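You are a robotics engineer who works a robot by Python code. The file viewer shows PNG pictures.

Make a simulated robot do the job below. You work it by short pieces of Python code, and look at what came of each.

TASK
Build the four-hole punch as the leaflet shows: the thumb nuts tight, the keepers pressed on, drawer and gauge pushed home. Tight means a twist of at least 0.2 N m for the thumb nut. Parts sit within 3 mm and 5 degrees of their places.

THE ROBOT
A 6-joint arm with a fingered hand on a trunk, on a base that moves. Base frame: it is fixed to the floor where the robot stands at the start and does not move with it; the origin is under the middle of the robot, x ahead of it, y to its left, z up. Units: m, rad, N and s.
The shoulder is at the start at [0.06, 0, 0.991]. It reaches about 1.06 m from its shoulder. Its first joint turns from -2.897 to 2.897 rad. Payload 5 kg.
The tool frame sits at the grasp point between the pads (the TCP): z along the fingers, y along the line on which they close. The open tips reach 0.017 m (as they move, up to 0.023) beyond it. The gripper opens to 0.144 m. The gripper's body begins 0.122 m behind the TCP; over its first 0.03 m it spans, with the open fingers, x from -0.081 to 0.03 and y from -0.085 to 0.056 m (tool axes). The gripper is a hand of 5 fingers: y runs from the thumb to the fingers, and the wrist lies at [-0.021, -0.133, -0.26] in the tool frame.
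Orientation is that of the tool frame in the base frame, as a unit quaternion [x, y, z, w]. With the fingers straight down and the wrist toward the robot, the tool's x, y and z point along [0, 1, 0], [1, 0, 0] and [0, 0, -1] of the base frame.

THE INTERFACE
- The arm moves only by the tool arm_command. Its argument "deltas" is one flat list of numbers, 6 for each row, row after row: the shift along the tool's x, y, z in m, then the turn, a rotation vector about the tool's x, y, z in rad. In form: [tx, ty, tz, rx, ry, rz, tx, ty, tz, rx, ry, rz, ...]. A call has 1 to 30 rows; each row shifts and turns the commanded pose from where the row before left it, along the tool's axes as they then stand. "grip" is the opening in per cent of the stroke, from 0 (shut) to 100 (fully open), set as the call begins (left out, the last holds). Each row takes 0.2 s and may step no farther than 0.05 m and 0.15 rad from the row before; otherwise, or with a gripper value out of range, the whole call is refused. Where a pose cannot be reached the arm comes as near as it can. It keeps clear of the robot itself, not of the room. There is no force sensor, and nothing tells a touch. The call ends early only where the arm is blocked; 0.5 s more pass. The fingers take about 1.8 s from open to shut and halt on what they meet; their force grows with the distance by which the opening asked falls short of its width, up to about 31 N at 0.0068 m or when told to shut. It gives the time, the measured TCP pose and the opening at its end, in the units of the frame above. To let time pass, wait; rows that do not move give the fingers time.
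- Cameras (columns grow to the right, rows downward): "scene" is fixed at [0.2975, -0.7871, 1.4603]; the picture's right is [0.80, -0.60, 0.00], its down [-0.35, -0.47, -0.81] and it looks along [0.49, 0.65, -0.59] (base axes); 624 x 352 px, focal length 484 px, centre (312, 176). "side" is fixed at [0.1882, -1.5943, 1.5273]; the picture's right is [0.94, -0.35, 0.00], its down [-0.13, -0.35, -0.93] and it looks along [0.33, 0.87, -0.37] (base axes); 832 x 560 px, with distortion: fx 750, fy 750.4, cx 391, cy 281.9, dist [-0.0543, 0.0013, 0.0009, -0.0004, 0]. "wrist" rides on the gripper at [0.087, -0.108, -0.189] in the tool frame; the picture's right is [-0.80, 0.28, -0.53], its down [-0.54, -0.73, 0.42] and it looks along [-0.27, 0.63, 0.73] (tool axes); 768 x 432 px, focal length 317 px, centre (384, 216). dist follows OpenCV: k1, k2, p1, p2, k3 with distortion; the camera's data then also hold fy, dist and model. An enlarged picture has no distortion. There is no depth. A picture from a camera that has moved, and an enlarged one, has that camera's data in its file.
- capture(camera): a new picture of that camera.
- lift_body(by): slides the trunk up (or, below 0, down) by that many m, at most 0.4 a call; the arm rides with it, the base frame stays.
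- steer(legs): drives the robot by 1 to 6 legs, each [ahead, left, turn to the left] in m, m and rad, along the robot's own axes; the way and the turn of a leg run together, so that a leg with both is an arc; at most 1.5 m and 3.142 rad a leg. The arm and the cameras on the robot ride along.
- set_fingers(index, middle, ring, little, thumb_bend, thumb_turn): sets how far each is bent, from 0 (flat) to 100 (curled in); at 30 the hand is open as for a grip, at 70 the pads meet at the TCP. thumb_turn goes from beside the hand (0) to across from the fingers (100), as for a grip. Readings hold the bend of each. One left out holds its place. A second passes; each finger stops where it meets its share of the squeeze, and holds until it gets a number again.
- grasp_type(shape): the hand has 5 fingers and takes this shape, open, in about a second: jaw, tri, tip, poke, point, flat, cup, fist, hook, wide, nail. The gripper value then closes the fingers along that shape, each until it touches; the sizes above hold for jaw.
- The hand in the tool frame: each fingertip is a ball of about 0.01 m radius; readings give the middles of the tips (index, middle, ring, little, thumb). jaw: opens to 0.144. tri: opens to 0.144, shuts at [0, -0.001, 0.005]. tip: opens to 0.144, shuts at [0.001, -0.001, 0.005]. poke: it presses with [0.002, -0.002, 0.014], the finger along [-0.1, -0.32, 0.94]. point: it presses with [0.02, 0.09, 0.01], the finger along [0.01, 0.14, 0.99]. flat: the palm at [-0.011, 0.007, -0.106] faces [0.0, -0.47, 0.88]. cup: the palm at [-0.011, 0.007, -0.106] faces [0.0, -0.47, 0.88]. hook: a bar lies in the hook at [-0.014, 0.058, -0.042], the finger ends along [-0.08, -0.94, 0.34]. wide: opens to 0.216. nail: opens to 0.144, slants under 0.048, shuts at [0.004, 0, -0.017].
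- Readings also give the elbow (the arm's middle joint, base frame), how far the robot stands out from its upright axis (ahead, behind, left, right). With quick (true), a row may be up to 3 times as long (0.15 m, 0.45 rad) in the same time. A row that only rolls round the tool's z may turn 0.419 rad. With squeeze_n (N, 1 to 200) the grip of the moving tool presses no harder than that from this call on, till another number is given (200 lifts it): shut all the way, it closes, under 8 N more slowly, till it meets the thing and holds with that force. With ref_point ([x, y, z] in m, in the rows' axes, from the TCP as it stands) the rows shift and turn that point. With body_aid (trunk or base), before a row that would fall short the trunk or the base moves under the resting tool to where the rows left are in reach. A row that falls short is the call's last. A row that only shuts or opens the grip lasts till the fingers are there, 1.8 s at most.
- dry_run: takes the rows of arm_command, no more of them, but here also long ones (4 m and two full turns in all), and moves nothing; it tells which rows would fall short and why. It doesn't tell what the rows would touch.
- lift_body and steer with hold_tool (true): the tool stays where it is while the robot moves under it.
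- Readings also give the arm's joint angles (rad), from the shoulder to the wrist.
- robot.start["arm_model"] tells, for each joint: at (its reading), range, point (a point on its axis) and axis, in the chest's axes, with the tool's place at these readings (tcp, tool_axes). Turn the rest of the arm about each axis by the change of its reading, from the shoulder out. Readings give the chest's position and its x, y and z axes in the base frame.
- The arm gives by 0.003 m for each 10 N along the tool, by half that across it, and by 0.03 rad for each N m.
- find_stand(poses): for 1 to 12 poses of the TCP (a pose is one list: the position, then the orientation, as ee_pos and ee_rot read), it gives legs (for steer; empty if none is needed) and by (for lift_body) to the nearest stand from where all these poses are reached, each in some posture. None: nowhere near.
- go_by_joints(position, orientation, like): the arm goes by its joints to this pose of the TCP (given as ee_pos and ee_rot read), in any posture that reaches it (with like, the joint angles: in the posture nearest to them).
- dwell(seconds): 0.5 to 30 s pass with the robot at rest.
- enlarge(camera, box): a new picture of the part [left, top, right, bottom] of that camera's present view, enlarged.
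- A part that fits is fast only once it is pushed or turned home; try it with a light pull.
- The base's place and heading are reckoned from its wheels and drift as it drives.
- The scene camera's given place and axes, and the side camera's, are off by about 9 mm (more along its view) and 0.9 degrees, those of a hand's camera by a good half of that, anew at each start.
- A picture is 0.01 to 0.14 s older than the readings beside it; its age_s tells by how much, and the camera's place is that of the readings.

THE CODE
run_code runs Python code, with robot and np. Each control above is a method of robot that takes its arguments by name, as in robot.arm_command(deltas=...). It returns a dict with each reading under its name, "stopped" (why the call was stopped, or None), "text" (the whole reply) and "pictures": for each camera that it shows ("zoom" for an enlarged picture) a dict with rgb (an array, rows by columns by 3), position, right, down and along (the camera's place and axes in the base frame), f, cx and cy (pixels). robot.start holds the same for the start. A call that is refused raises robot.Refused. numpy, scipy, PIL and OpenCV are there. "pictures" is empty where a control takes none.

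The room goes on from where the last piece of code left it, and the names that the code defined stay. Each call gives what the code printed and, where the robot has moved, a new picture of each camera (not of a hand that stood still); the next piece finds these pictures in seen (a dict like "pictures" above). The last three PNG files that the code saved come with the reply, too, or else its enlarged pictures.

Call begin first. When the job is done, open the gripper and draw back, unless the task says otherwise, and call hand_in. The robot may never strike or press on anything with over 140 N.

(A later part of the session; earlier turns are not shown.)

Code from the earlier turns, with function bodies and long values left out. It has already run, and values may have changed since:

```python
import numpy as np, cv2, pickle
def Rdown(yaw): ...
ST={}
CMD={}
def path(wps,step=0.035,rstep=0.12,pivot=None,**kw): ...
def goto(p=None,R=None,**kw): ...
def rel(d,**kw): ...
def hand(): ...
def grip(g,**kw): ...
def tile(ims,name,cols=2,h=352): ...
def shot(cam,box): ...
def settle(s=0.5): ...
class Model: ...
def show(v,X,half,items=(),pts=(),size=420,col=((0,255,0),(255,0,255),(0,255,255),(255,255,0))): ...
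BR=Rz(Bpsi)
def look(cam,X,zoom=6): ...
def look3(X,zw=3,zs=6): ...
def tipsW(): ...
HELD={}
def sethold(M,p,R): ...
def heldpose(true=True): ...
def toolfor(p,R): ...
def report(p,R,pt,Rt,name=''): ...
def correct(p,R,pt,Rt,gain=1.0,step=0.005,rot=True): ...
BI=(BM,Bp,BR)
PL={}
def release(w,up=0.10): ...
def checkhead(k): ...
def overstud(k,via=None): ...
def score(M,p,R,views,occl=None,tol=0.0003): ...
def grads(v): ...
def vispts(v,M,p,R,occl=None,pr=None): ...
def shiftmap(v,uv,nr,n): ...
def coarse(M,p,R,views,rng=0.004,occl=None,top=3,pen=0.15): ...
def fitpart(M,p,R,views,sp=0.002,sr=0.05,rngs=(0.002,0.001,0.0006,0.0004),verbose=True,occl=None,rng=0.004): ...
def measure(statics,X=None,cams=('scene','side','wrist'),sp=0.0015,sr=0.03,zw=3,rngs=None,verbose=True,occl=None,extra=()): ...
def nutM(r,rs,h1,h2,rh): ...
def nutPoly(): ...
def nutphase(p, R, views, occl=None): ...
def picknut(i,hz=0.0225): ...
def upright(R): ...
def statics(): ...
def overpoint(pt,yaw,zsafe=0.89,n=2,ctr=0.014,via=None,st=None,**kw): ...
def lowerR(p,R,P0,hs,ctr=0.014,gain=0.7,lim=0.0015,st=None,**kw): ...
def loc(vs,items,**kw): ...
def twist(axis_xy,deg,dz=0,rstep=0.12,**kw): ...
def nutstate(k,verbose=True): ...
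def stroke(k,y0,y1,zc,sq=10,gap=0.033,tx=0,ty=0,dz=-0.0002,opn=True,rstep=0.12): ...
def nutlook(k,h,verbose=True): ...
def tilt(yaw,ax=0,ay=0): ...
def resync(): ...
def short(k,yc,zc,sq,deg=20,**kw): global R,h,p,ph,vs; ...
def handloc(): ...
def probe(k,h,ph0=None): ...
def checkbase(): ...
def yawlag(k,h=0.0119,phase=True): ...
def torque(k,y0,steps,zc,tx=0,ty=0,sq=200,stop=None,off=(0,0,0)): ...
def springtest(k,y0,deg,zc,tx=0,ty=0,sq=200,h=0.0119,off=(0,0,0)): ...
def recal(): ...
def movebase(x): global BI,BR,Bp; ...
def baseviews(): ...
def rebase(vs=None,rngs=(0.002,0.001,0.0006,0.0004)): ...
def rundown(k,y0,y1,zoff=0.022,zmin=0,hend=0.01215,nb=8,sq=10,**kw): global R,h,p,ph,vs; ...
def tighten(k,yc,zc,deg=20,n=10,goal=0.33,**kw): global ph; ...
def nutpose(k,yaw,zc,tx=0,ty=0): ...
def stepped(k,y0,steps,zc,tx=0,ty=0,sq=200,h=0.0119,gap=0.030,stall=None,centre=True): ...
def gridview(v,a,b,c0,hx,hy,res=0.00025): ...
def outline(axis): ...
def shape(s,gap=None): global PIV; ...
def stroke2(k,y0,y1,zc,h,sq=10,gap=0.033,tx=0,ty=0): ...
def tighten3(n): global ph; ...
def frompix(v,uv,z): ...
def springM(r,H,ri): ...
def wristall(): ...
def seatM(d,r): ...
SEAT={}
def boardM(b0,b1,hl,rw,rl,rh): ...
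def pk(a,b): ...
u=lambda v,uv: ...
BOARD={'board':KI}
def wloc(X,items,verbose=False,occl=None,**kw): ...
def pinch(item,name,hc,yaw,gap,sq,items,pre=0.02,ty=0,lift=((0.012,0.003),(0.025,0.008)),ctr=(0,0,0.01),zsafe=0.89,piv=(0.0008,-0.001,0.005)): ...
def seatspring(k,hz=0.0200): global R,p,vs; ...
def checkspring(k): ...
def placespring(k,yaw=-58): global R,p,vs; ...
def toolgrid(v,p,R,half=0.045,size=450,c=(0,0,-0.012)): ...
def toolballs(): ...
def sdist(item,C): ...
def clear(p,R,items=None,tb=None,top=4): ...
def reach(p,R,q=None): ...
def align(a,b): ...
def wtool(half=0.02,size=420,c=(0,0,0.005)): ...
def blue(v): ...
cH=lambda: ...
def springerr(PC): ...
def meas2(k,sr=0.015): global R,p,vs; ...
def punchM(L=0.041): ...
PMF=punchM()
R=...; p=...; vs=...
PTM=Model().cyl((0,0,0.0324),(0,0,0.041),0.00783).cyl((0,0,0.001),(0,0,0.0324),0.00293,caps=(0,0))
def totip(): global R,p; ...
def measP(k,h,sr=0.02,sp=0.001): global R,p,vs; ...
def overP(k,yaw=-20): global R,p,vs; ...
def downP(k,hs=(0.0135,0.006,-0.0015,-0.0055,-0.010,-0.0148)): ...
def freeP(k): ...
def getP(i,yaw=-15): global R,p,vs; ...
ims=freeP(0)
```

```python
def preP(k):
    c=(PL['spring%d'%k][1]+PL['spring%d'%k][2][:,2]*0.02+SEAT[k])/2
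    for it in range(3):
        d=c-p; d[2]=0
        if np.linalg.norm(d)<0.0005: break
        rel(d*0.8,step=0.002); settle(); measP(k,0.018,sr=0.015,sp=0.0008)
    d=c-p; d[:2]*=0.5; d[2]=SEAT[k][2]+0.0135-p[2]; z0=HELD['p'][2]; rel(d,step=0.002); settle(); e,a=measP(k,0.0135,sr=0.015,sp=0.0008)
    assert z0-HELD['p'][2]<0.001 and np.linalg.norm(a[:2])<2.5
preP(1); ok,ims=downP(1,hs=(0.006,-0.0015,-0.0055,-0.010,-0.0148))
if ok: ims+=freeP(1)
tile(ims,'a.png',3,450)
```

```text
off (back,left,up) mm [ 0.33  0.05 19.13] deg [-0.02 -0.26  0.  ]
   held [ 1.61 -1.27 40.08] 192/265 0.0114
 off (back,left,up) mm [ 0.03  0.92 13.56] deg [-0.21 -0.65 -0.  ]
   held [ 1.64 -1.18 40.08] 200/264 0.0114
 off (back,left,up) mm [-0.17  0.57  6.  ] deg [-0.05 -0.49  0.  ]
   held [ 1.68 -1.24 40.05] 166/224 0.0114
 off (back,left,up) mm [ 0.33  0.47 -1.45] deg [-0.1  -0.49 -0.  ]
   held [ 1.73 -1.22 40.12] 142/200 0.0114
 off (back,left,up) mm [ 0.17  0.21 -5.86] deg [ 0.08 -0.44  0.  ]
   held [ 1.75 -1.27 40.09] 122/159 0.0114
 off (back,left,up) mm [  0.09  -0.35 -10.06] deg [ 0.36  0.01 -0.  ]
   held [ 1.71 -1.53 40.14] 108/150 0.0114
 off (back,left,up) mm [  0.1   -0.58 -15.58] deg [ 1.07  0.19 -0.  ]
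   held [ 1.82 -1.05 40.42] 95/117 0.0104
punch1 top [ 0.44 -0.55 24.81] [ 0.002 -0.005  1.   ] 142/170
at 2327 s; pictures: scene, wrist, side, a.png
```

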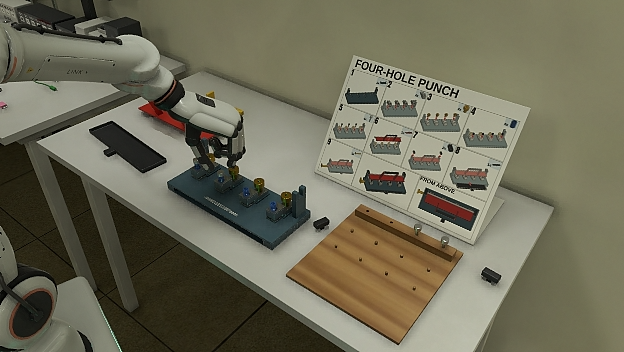

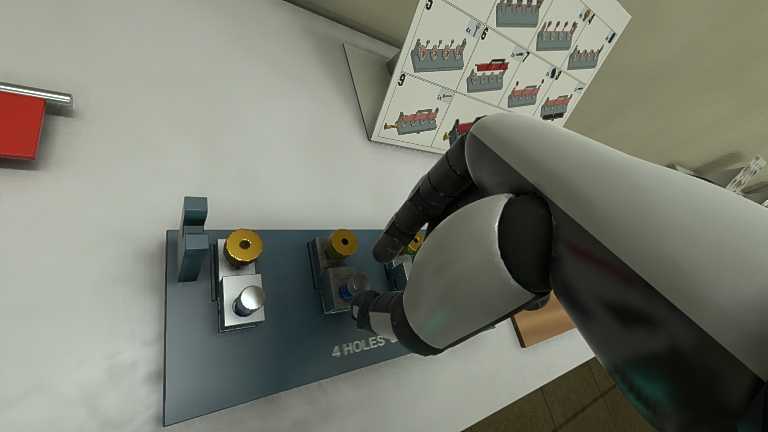

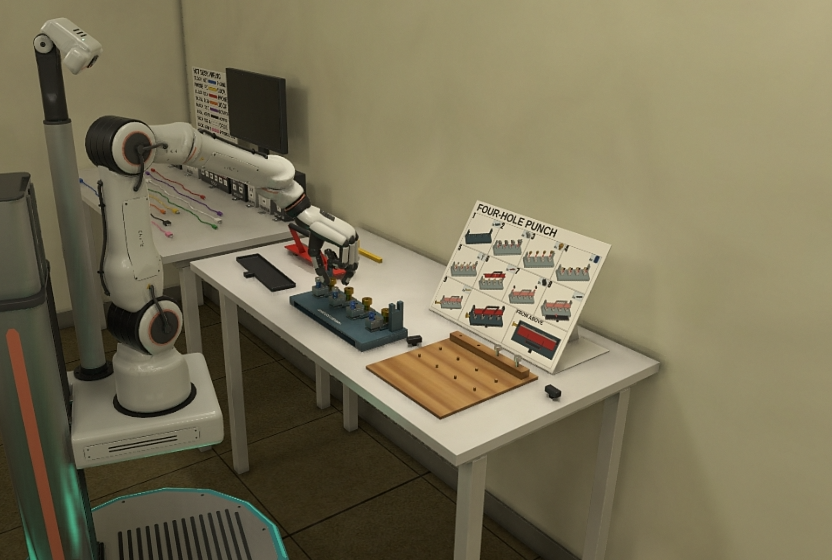

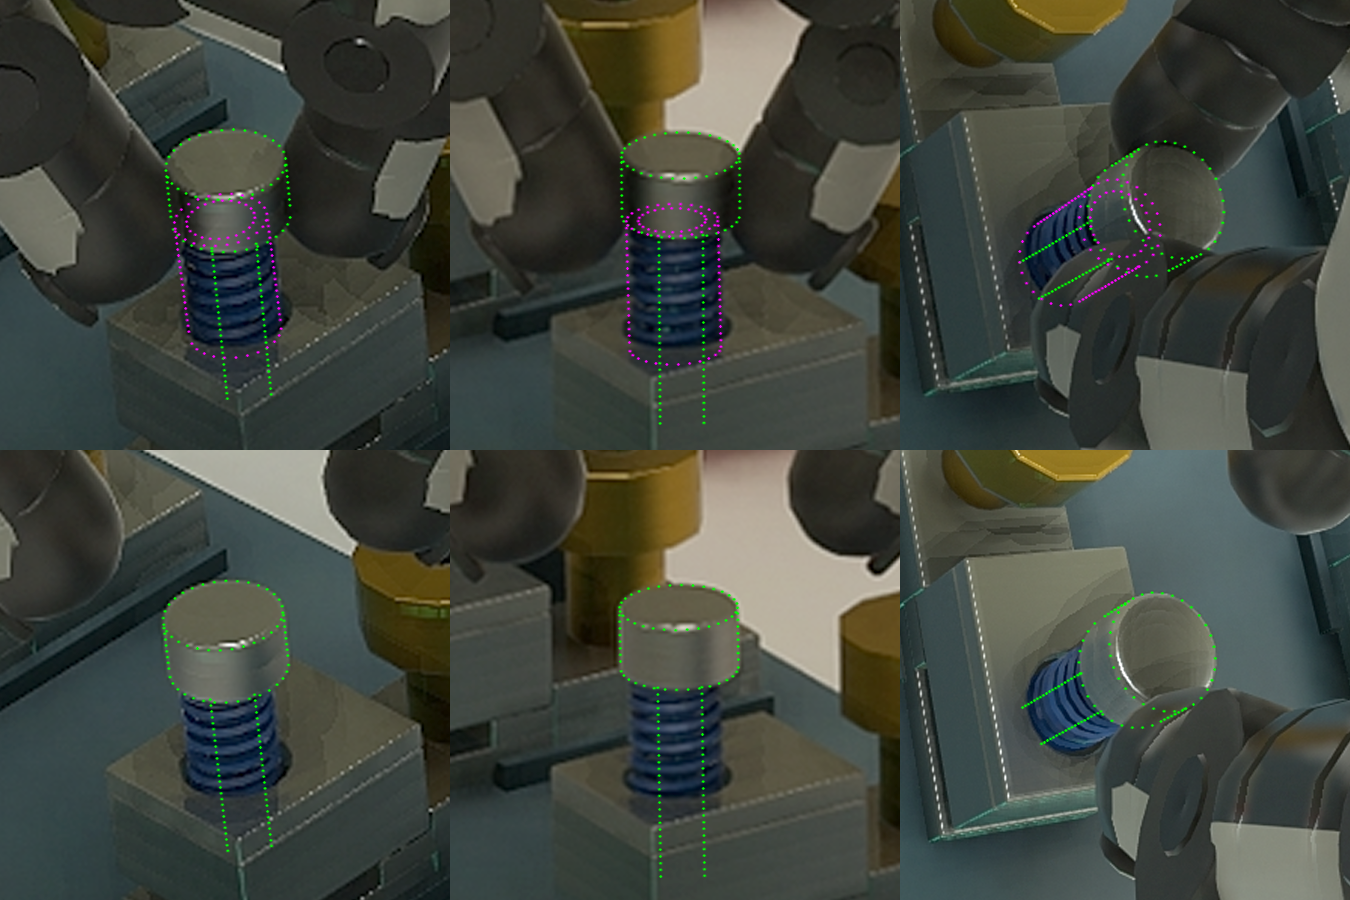

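```python
getP(2); ims=overP(2); tile(ims,'a.png',3,400)
preP(2); ok,im2=downP(2,hs=(0.006,-0.0015,-0.0055,-0.010,-0.0148)); ims+=im2
if ok: ims+=freeP(2)
tile(ims,'a.png',3,380)
```

```text
corr [ -2.   -0.8 -11.4]
at [0.1 0.5 2.3]
at [0.3 0.  0.5]
w 0.0121 bend [66.0, 99.0, 100.0, 100.0, 67.0, 100.0] idx [0.0007, 0.0159, 0.0054] mid [-0.0118, -0.0049, -0.0794] th [-0.0002, -0.0166, 0.0039]
SHORT [ 3.4297  1.997  -4.549 ] [0.1818 0.1395 0.4585] t: 2340.5
ee_pos: [0.9215, -0.3309, 0.8196]
ee_rot: [0.791, 0.612, 0.0, -0.002]
gripper_width: 0.0121
shape: tip
bend: [66.0, 99.0, 100.0, 100.0, 67.0, 100.0]
fingertips: [[0.0007, 0.0159, 0.0054], [-0.0118, -0.0032, -0.0804], [-0.0362, -0.0086, -0.0904], [-0.0527, -0.008, -0.0986], [-0.0002, -0.016
Traceback (most recent call last):
  File "code149", line 1, in <module>
    getP(2); ims=overP(2); tile(ims,'a.png',3,400)
    ~~~~^^^
  File "code147", line 10, in getP
    vs,p,R=pinch(it,'p',-0.0045,yaw,0.026,5,list(BOARD.values()),pre=0.016,lift=((0.021,0.003),(0.008,0.004)),zsafe=0.875,ctr=(0,0,-0.018),piv=(0.0009,-0.001,0.005))
           ~~~~~^^^^^^^^^^^^^^^^^^^^^^^^^^^^^^^^^^^^^^^^^^^^^^^^^^^^^^^^^^^^^^^^^^^^^^^^^^^^^^^^^^^^^^^^^^^^^^^^^^^^^^^^^^^^^^^^^^^^^^^^^^^^^^^^^^^^^^^^^^^^^^^^^^^^^
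RuntimeError: stopped
at 2341 s; pictures: scene, wrist, side, 6110_zoom.png, 6111_zoom.png, 6112_zoom.png
```

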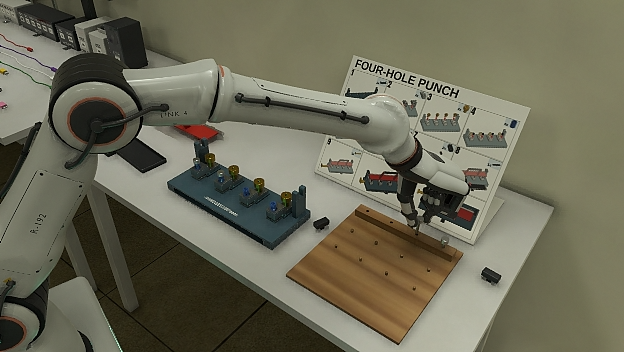

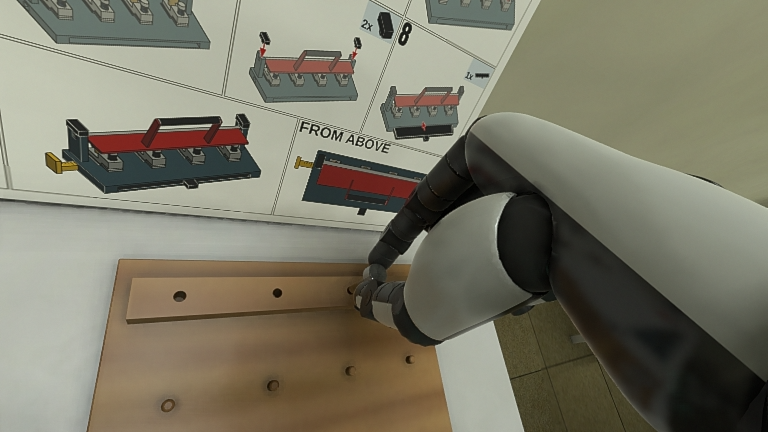

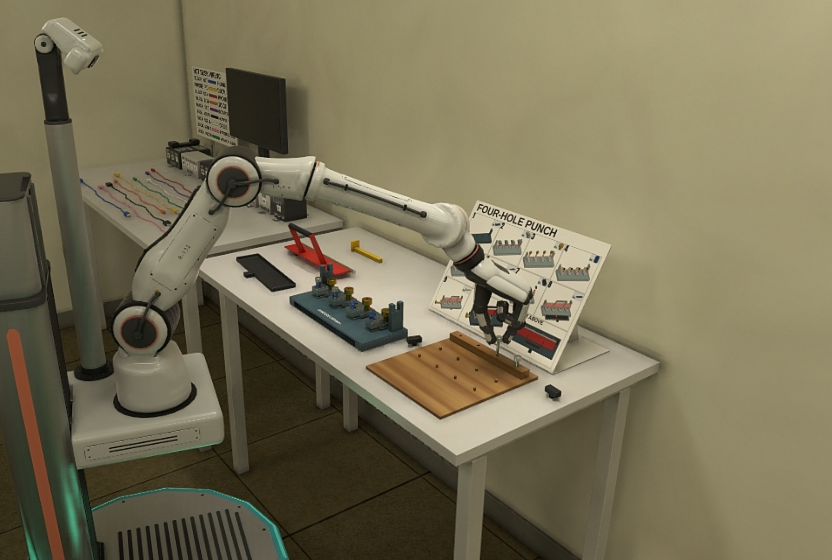

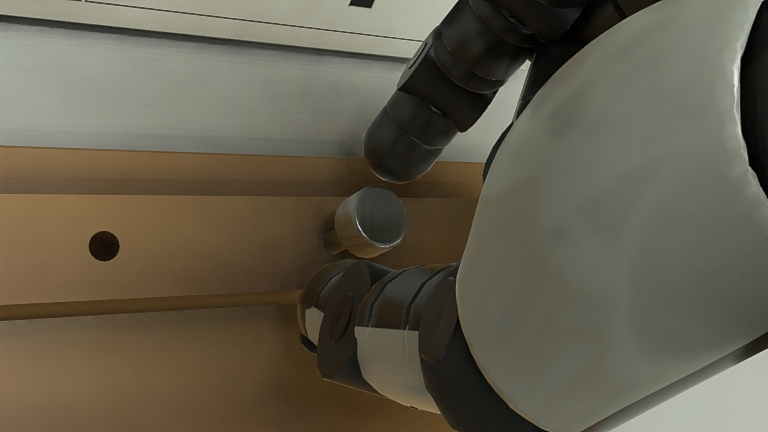

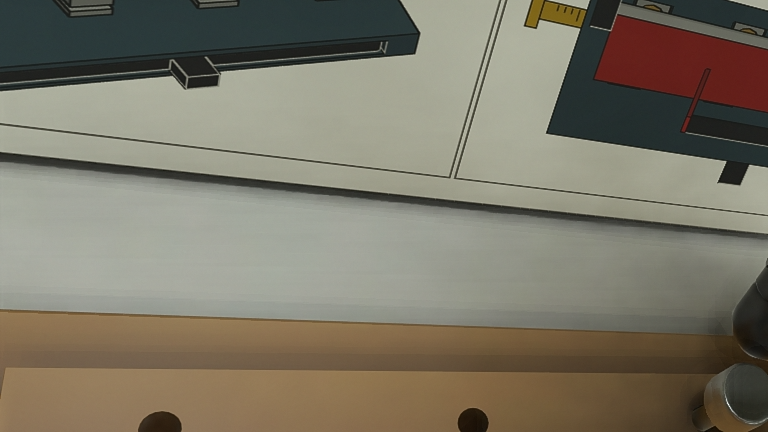

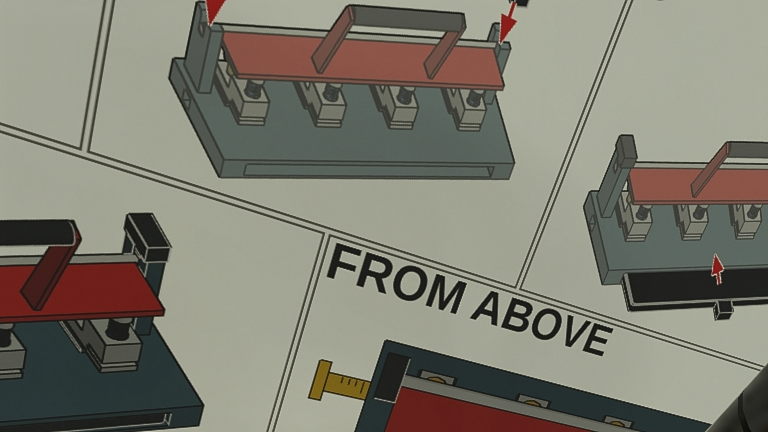

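```python
rel([0,0,0.008],step=0.003); settle(); BOARD.pop('p2')
vs,p,R=measure(list(BOARD.values()),X=heldpose(False)[0]-[0,0,0.018],verbose=True,sr=0.06); hand()
T=(tipsW()[[0,4]]+ST['tp']-ST['p']-p)@ST['tR']*1000; print('tips-top',T.mean(0).round(1),R[:,2])
ims=[show(v,p+[0,0,-0.02],0.03,[(PMF,p,R)],size=380) for v in vs]; tile(ims,'a.png',3,380)
assert ST['r']['gripper_width']>0.007 and abs(T.mean(0)[0])<1.6 and 2.5<T.mean(0)[2]<6.5
totip(); resync(); ims=overP(2); tile(ims,'a.png',3,400)
preP(2); ok,im2=downP(2,hs=(0.006,-0.0015,-0.0055,-0.010,-0.0148)); ims+=im2
if ok: ims+=freeP(2)
tile(ims,'a.png',3,380)
```

```text
loc d [-0.3  -0.37  0.87] [ 0.03 -0.07  0.  ] 155/162
 fit 119/150
w 0.0121 bend [66.0, 99.0, 100.0, 100.0, 67.0, 100.0] idx [0.0007, 0.0159, 0.0054] mid [-0.0118, -0.0032, -0.0804] th [-0.0002, -0.0166, 0.0039]
tips-top [-1.1 -0.4  4. ] [ 0.052  -0.0135  0.9986]
 off (back,left,up) mm [ 0.07 -0.18 24.27] deg [-0.78  1.08 -0.  ]
   held [ 0.74 -2.32 40.93] 215/262 0.0121
 off (back,left,up) mm [ 0.62  0.57 19.09] deg [-0.01  0.07 -0.  ]
   held [ 0.76 -2.33 40.94] 197/246 0.0121
 off (back,left,up) mm [-0.15  0.16 18.51] deg [ 0.51 -0.52  0.  ]
   held [ 1.25 -2.27 40.88] 194/257 0.0121
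 off (back,left,up) mm [-0.1  -0.64 18.9 ] deg [-0.85  0.21 -0.  ]
   held [ 0.69 -2.32 40.91] 203/252 0.0121
 off (back,left,up) mm [ 0.06 -0.95 18.29] deg [-0.28  0.47 -0.  ]
   held [ 0.51 -2.39 40.85] 195/247 0.0121
 off (back,left,up) mm [-0.31  0.39 18.1 ] deg [-0.18  0.4  -0.  ]
   held [ 0.63 -2.45 40.83] 203/252 0.0121
 off (back,left,up) mm [ 0.15  1.85 13.42] deg [ 0.86  0.15 -0.  ]
   held [ 1.71 -2.78 40.75] 187/237 0.013
 off (back,left,up) mm [ 0.74 -0.31  5.66] deg [ 0.82 -0.92  0.  ]
   held [ 1.89 -2.27 41.02] 146/203 0.0117
 off (back,left,up) mm [ 0.43  0.15 -1.67] deg [ 0.51 -1.18  0.  ]
   held [ 1.75 -2.03 41.04] 129/180 0.0113
 off (back,left,up) mm [ 0.7  -0.55 -5.72] deg [ 0.14 -0.82  0.  ]
   held [ 1.47 -2.21 41.09] 124/146 0.0113
 off (back,left,up) mm [-0.12  0.06 -9.51] deg [ 0.36 -1.49  0.  ]
   held [ 1.83 -1.85 41.09] 101/130 0.0113
 off (back,left,up) mm [  0.02   0.01 -14.39] deg [ 0.73 -1.63  0.  ]
   held [ 1.58 -1.68 40.97] 95/137 0.0114
punch2 top [-0.48  0.09 24.98] [-0.01   0.003  1.   ] 144/168
at 2367 s; pictures: scene, wrist, side, a.png
```

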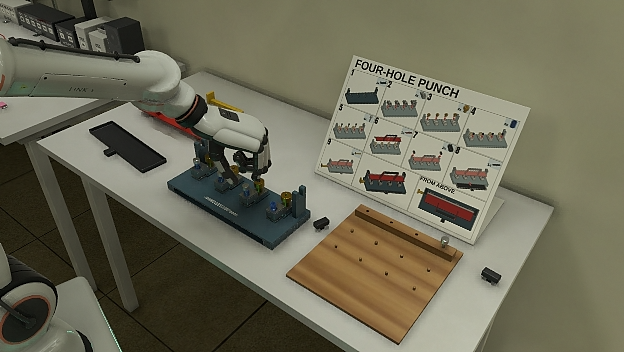

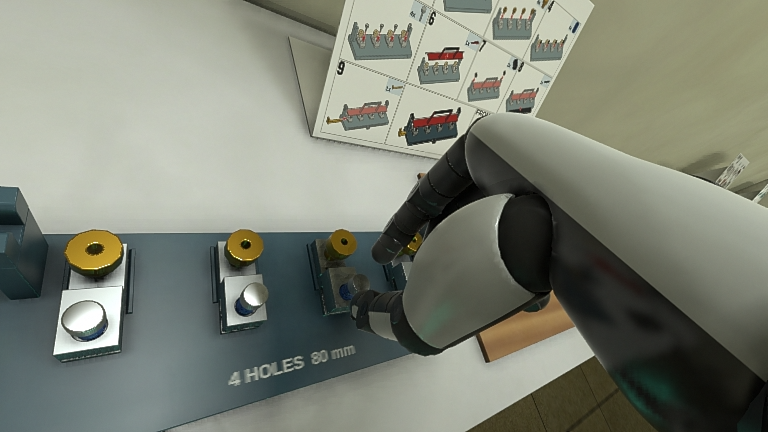

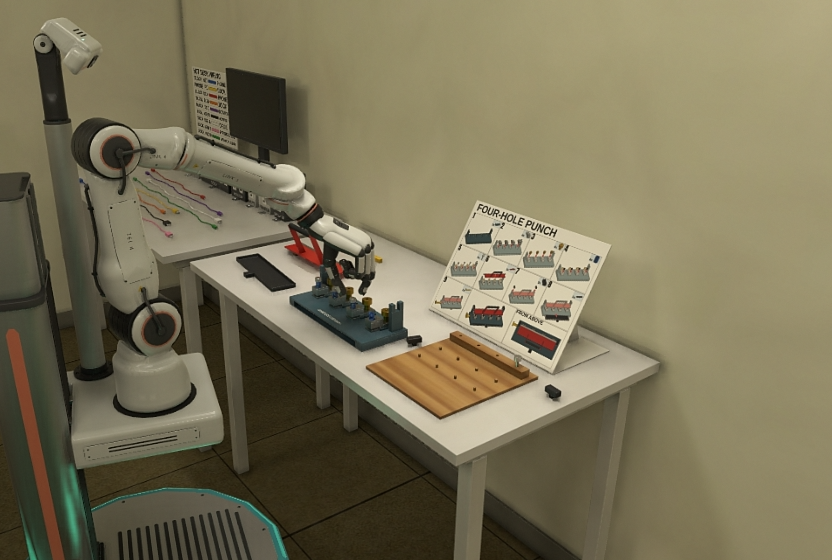

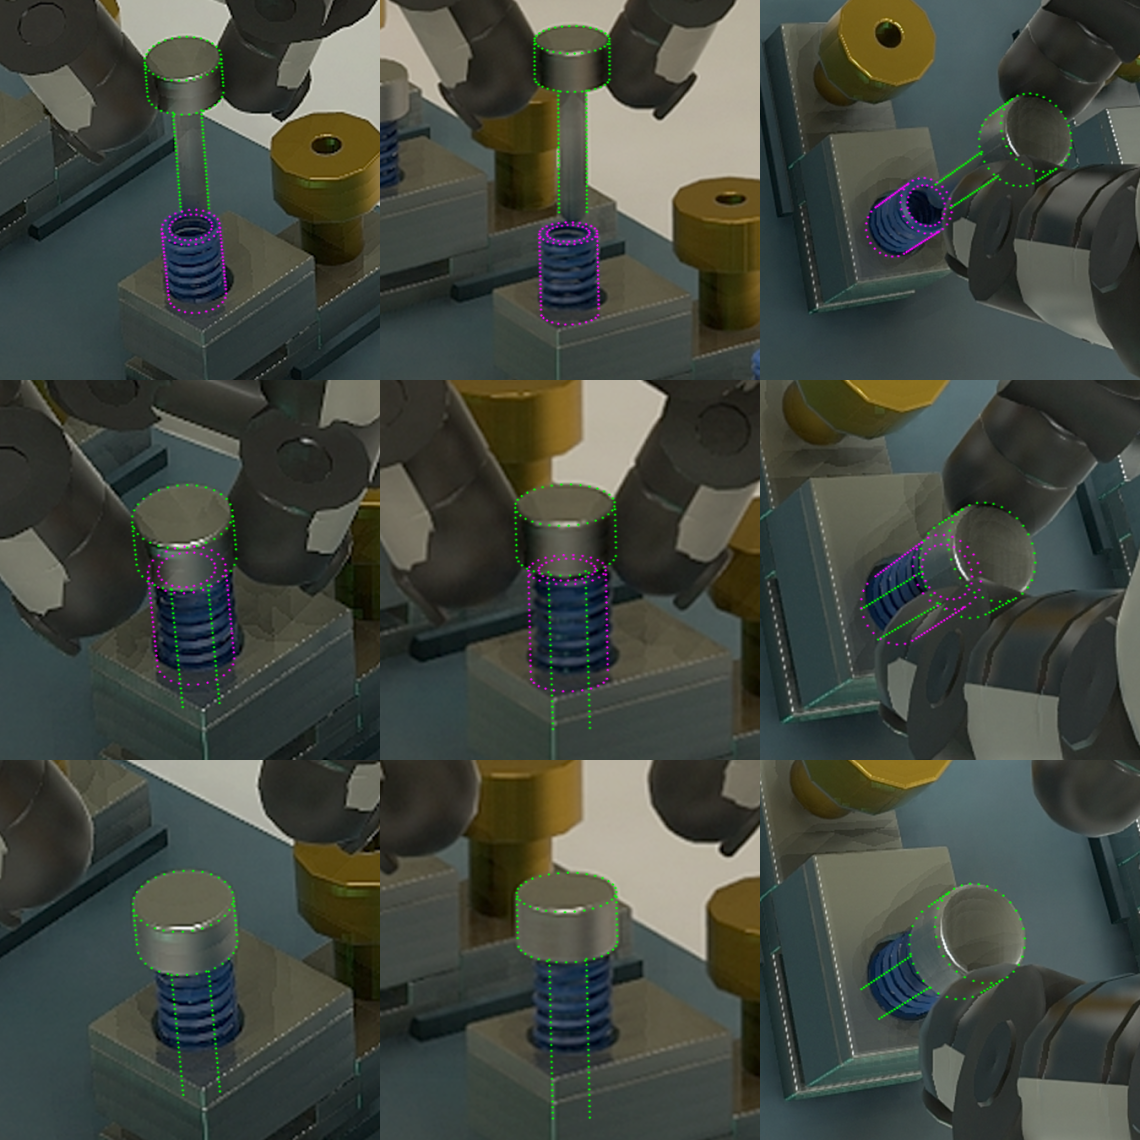

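```python
for y in (10,0,-20,-35,-48,-60): print(y,clear(SEAT[3]+[0,0,0.025],Rdown(np.radians(y)),items=dict(base=BI,nut=PL['nut3'],p2=PL['punch2'])))
ex=wloc(SEAT[2],statics()); resync()
getP(3); resync(); ims=overP(3,-50); tile(ims,'a.png',3,450)
```

```text
10 [(-3.5, 'nut', (0, 23, 6)), (11.2, 'base', (0, 37, -9)), (58.1, 'table', (0, 23, 6)), (61.6, 'p2', (0, -24, 4))]
0 [(-2.4, 'nut', (0, 23, 6)), (4.3, 'base', (0, 40, -17)), (57.3, 'p2', (0, -28, -1)), (58.1, 'table', (0, 23, 6))]
-20 [(-8.1, 'base', (0, 40, -17)), (2.9, 'nut', (0, 23, 6)), (46.0, 'p2', (0, -36, -12)), (58.1, 'table', (0, 23, 6))]
-35 [(-10.1, 'base', (0, 40, -17)), (8.4, 'nut', (0, 23, 6)), (36.7, 'p2', (0, -41, -18)), (58.1, 'table', (0, 23, 6))]
-48 [(-2.8, 'base', (0, 40, -17)), (13.4, 'nut', (0, 23, 6)), (29.5, 'p2', (0, -41, -18)), (58.1, 'table', (0, 23, 6))]
-60 [(5.0, 'base', (0, 40, -17)), (18.0, 'nut', (0, 23, 6)), (24.9, 'p2', (0, -41, -18)), (58.1, 'table', (0, 23, 6))]
corr [  1.3   0.9 -16.6]
at [-0.8  0.1  1. ]
at [ 0.  -0.   0.2]
w 0.013 bend [67.0, 99.0, 100.0, 100.0, 66.0, 100.0] idx [0.0008, 0.0152, 0.0056] mid [-0.0126, -0.0041, -0.08] th [0.0003, -0.0187, 0.0035]
held [ 0.5 -1.1  0.4] [ 0.004  -0.0207  0.9998] (np.int64(123), np.int64(157))
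w 0.013 bend [66.0, 99.0, 100.0, 100.0, 66.0, 100.0] idx [0.0008, 0.0152, 0.0056] mid [-0.0126, -0.0041, -0.08] th [0.0003, -0.0187, 0.0035]
tips-top [ 0.  -0.7  4.1]
 off (back,left,up) mm [-1.01  0.05 21.58] deg [-0.72  0.51 -0.  ]
   held [ 1.84 -1.18 40.92] 191/264 0.0116
 off (back,left,up) mm [-0.15 -0.87 19.38] deg [-0.43  0.15 -0.  ]
   held [ 1.84 -1.15 40.89] 209/262 0.0116
 off (back,left,up) mm [-0.17 -0.72 18.77] deg [ 0.31  0.05 -0.  ]
   held [ 1.58 -1.43 40.64] 209/263 0.0117
 off (back,left,up) mm [-0.13  0.37 19.15] deg [ 0.16  0.02 -0.  ]
   held [ 1.5  -1.33 40.75] 206/268 0.0117
at 2391 s; pictures: scene, wrist, side, a.png
```

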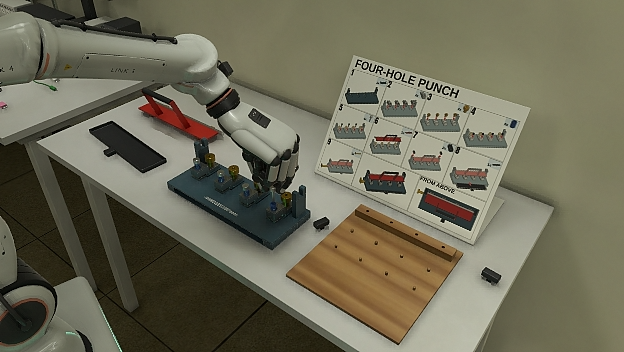

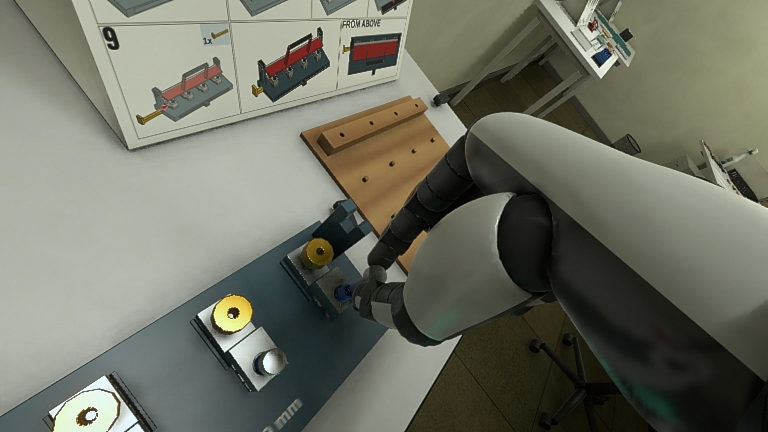

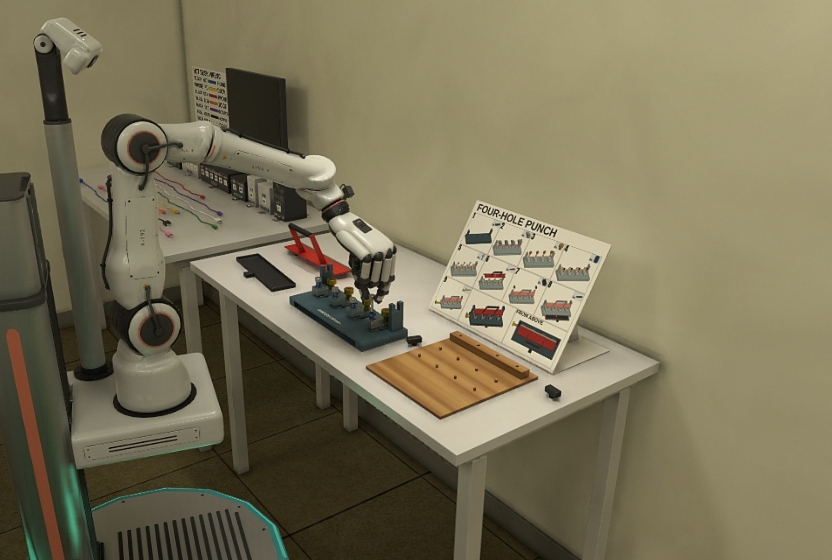

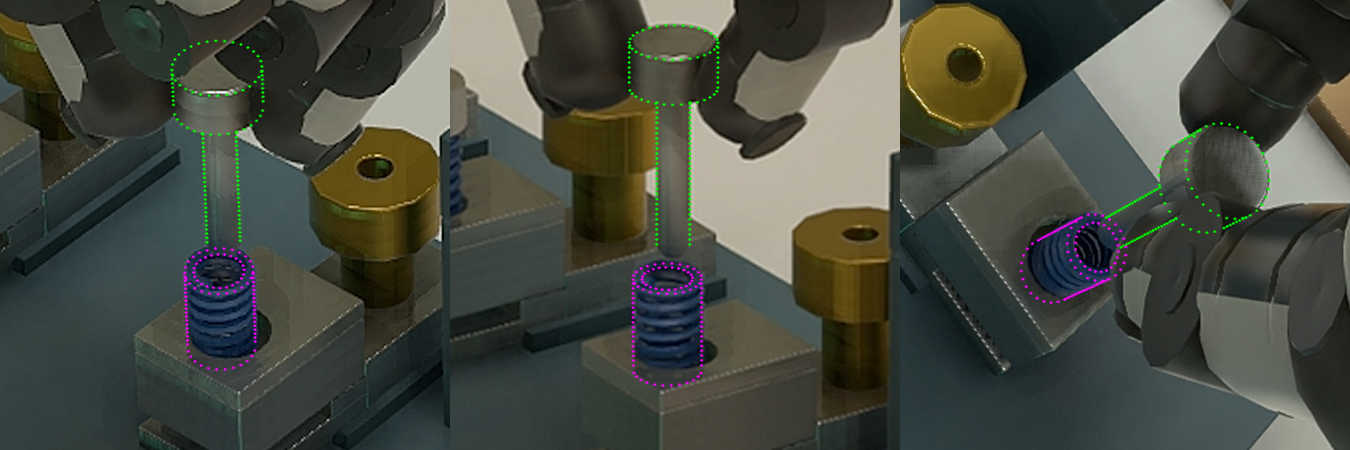

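```python
ims=overP(3,-60); tile(ims,'a.png',3,380)
preP(3); ok,im2=downP(3,hs=(0.006,-0.0015,-0.0055,-0.010,-0.0148)); ims+=im2
if ok: ims+=freeP(3)
tile(ims,'a.png',3,380)
```

```text
off (back,left,up) mm [-1.25 -1.93 21.27] deg [-0.02 -0.39  0.  ]
   held [ 1.55 -1.31 40.93] 194/253 0.0117
 off (back,left,up) mm [-0.32  0.53 18.64] deg [0.33 0.49 0.  ]
   held [ 1.5  -1.31 40.93] 200/260 0.0117
 off (back,left,up) mm [-0.12  0.71 18.92] deg [-0.04 -0.13  0.  ]
   held [ 1.48 -1.28 40.94] 200/259 0.0117
 off (back,left,up) mm [ 0.15 -0.12 18.8 ] deg [-0.08 -0.12  0.  ]
   held [ 1.51 -1.3  40.89] 203/258 0.0117
 off (back,left,up) mm [-0.58  0.47 19.1 ] deg [-0.08 -0.15  0.  ]
   held [ 1.48 -1.29 40.95] 206/264 0.0117
 off (back,left,up) mm [ 0.15  0.63 13.47] deg [-0.09 -0.23  0.  ]
   held [ 1.52 -1.27 40.97] 197/260 0.0117
 off (back,left,up) mm [-0.86 -0.07  5.7 ] deg [ 0.26 -0.43  0.  ]
   held [ 1.7  -1.37 40.92] 157/223 0.0117
 off (back,left,up) mm [-0.21  0.15 -1.28] deg [ 0.46 -0.55 -0.  ]
   held [ 1.83 -1.51 40.9 ] 130/188 0.0117
 off (back,left,up) mm [ 0.51  0.24 -5.54] deg [ 0.19 -0.32  0.  ]
   held [ 1.72 -1.45 40.95] 106/161 0.0117
 off (back,left,up) mm [  0.24  -0.24 -10.18] deg [ 0.07 -0.02 -0.  ]
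   held [ 1.57 -1.51 40.87] 104/153 0.0117
 off (back,left,up) mm [ -0.67  -0.03 -14.76] deg [ 0.44 -0.34  0.  ]
   held [ 1.5  -1.45 40.89] 80/132 0.0117
punch3 top [-0.88 -0.47 24.83] [-0.009 -0.011  1.   ] 138/170
at 2411 s; pictures: scene, wrist, side, a.png
```

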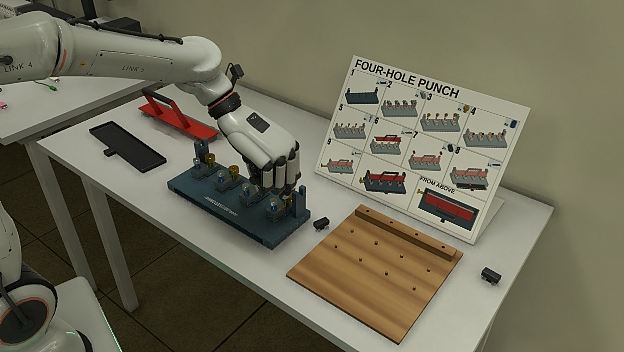

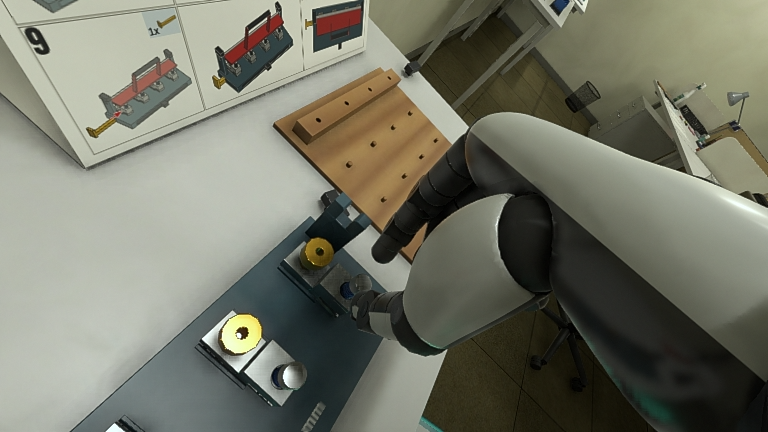

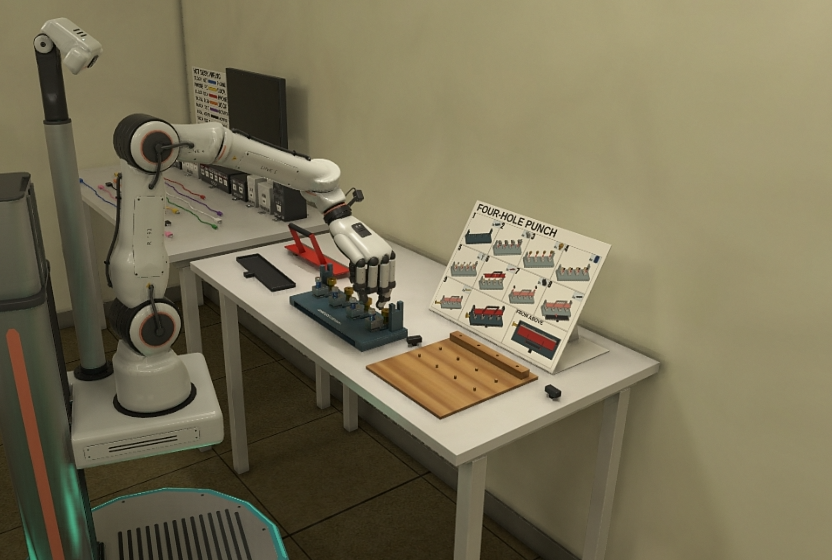

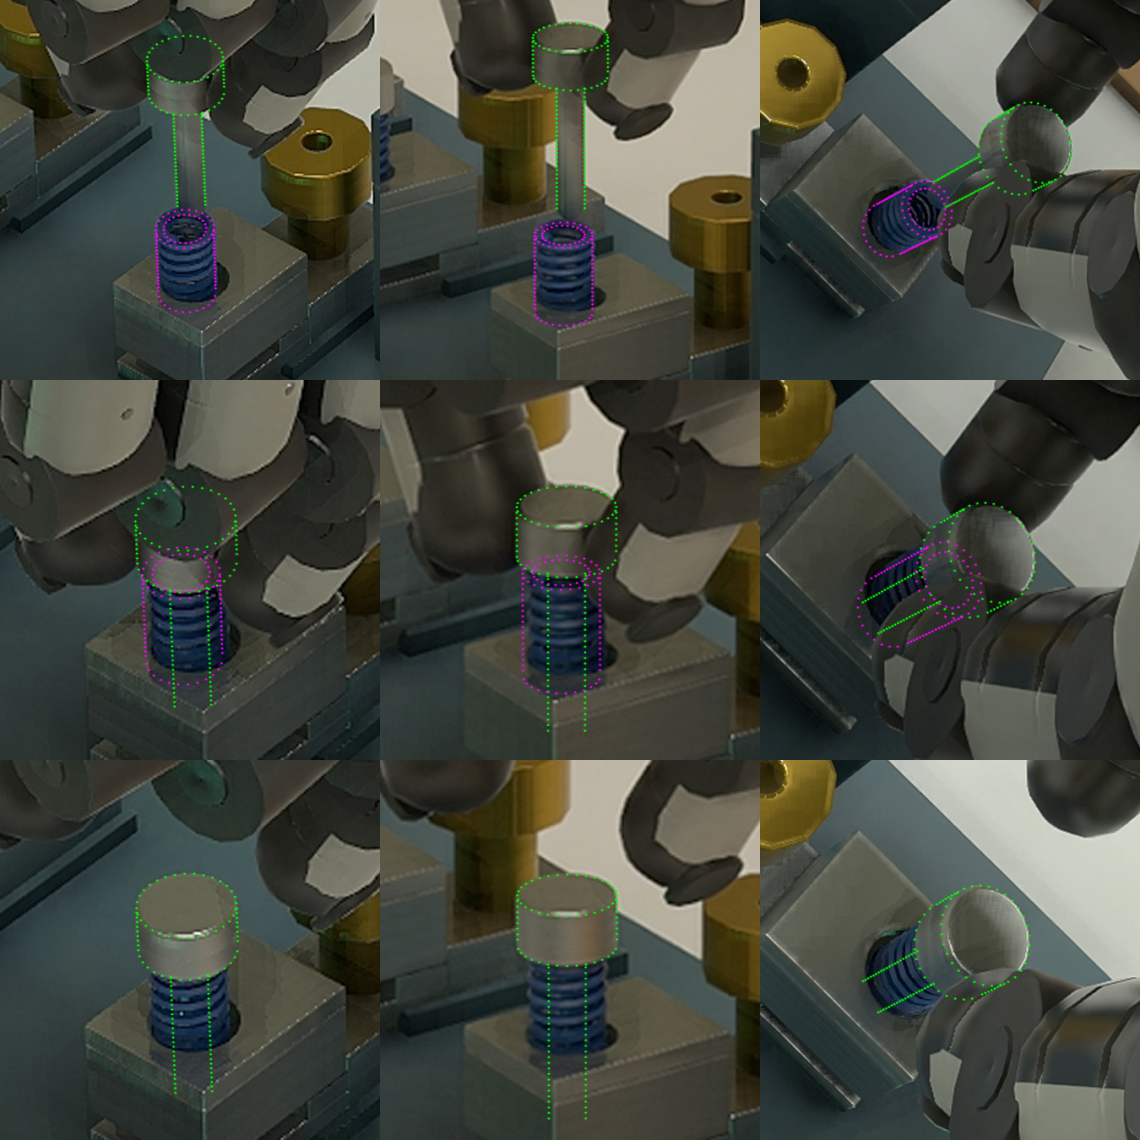

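```python
rel([0,0,0.05]); goto([0.80,-0.27,0.90],-15); settle()
LVX=np.array([0.71,0.44,0.80])
FX=[look('scene',LVX,4),look('side',LVX,6),look('scene',[0.555,0.40,0.76],4),look('side',[0.555,0.40,0.76],6),look('scene',[0.88,0.43,0.76],6),look('side',[0.88,0.43,0.76],6)]
tile([v['rgb'] for v in FX[:2]],'a.png',2,500); tile([v['rgb'] for v in FX[2:]],'b.png',2,420)
w=[shot('wrist',[0,0,256,144]),shot('wrist',[200,0,456,144]),shot('wrist',[60,80,316,224]),shot('wrist',[250,80,506,224])]
tile([v['rgb'] for v in w],'c.png',2,432)
```

```text
at 2415 s; pictures: scene, wrist, side, a.png, b.png, c.png
```

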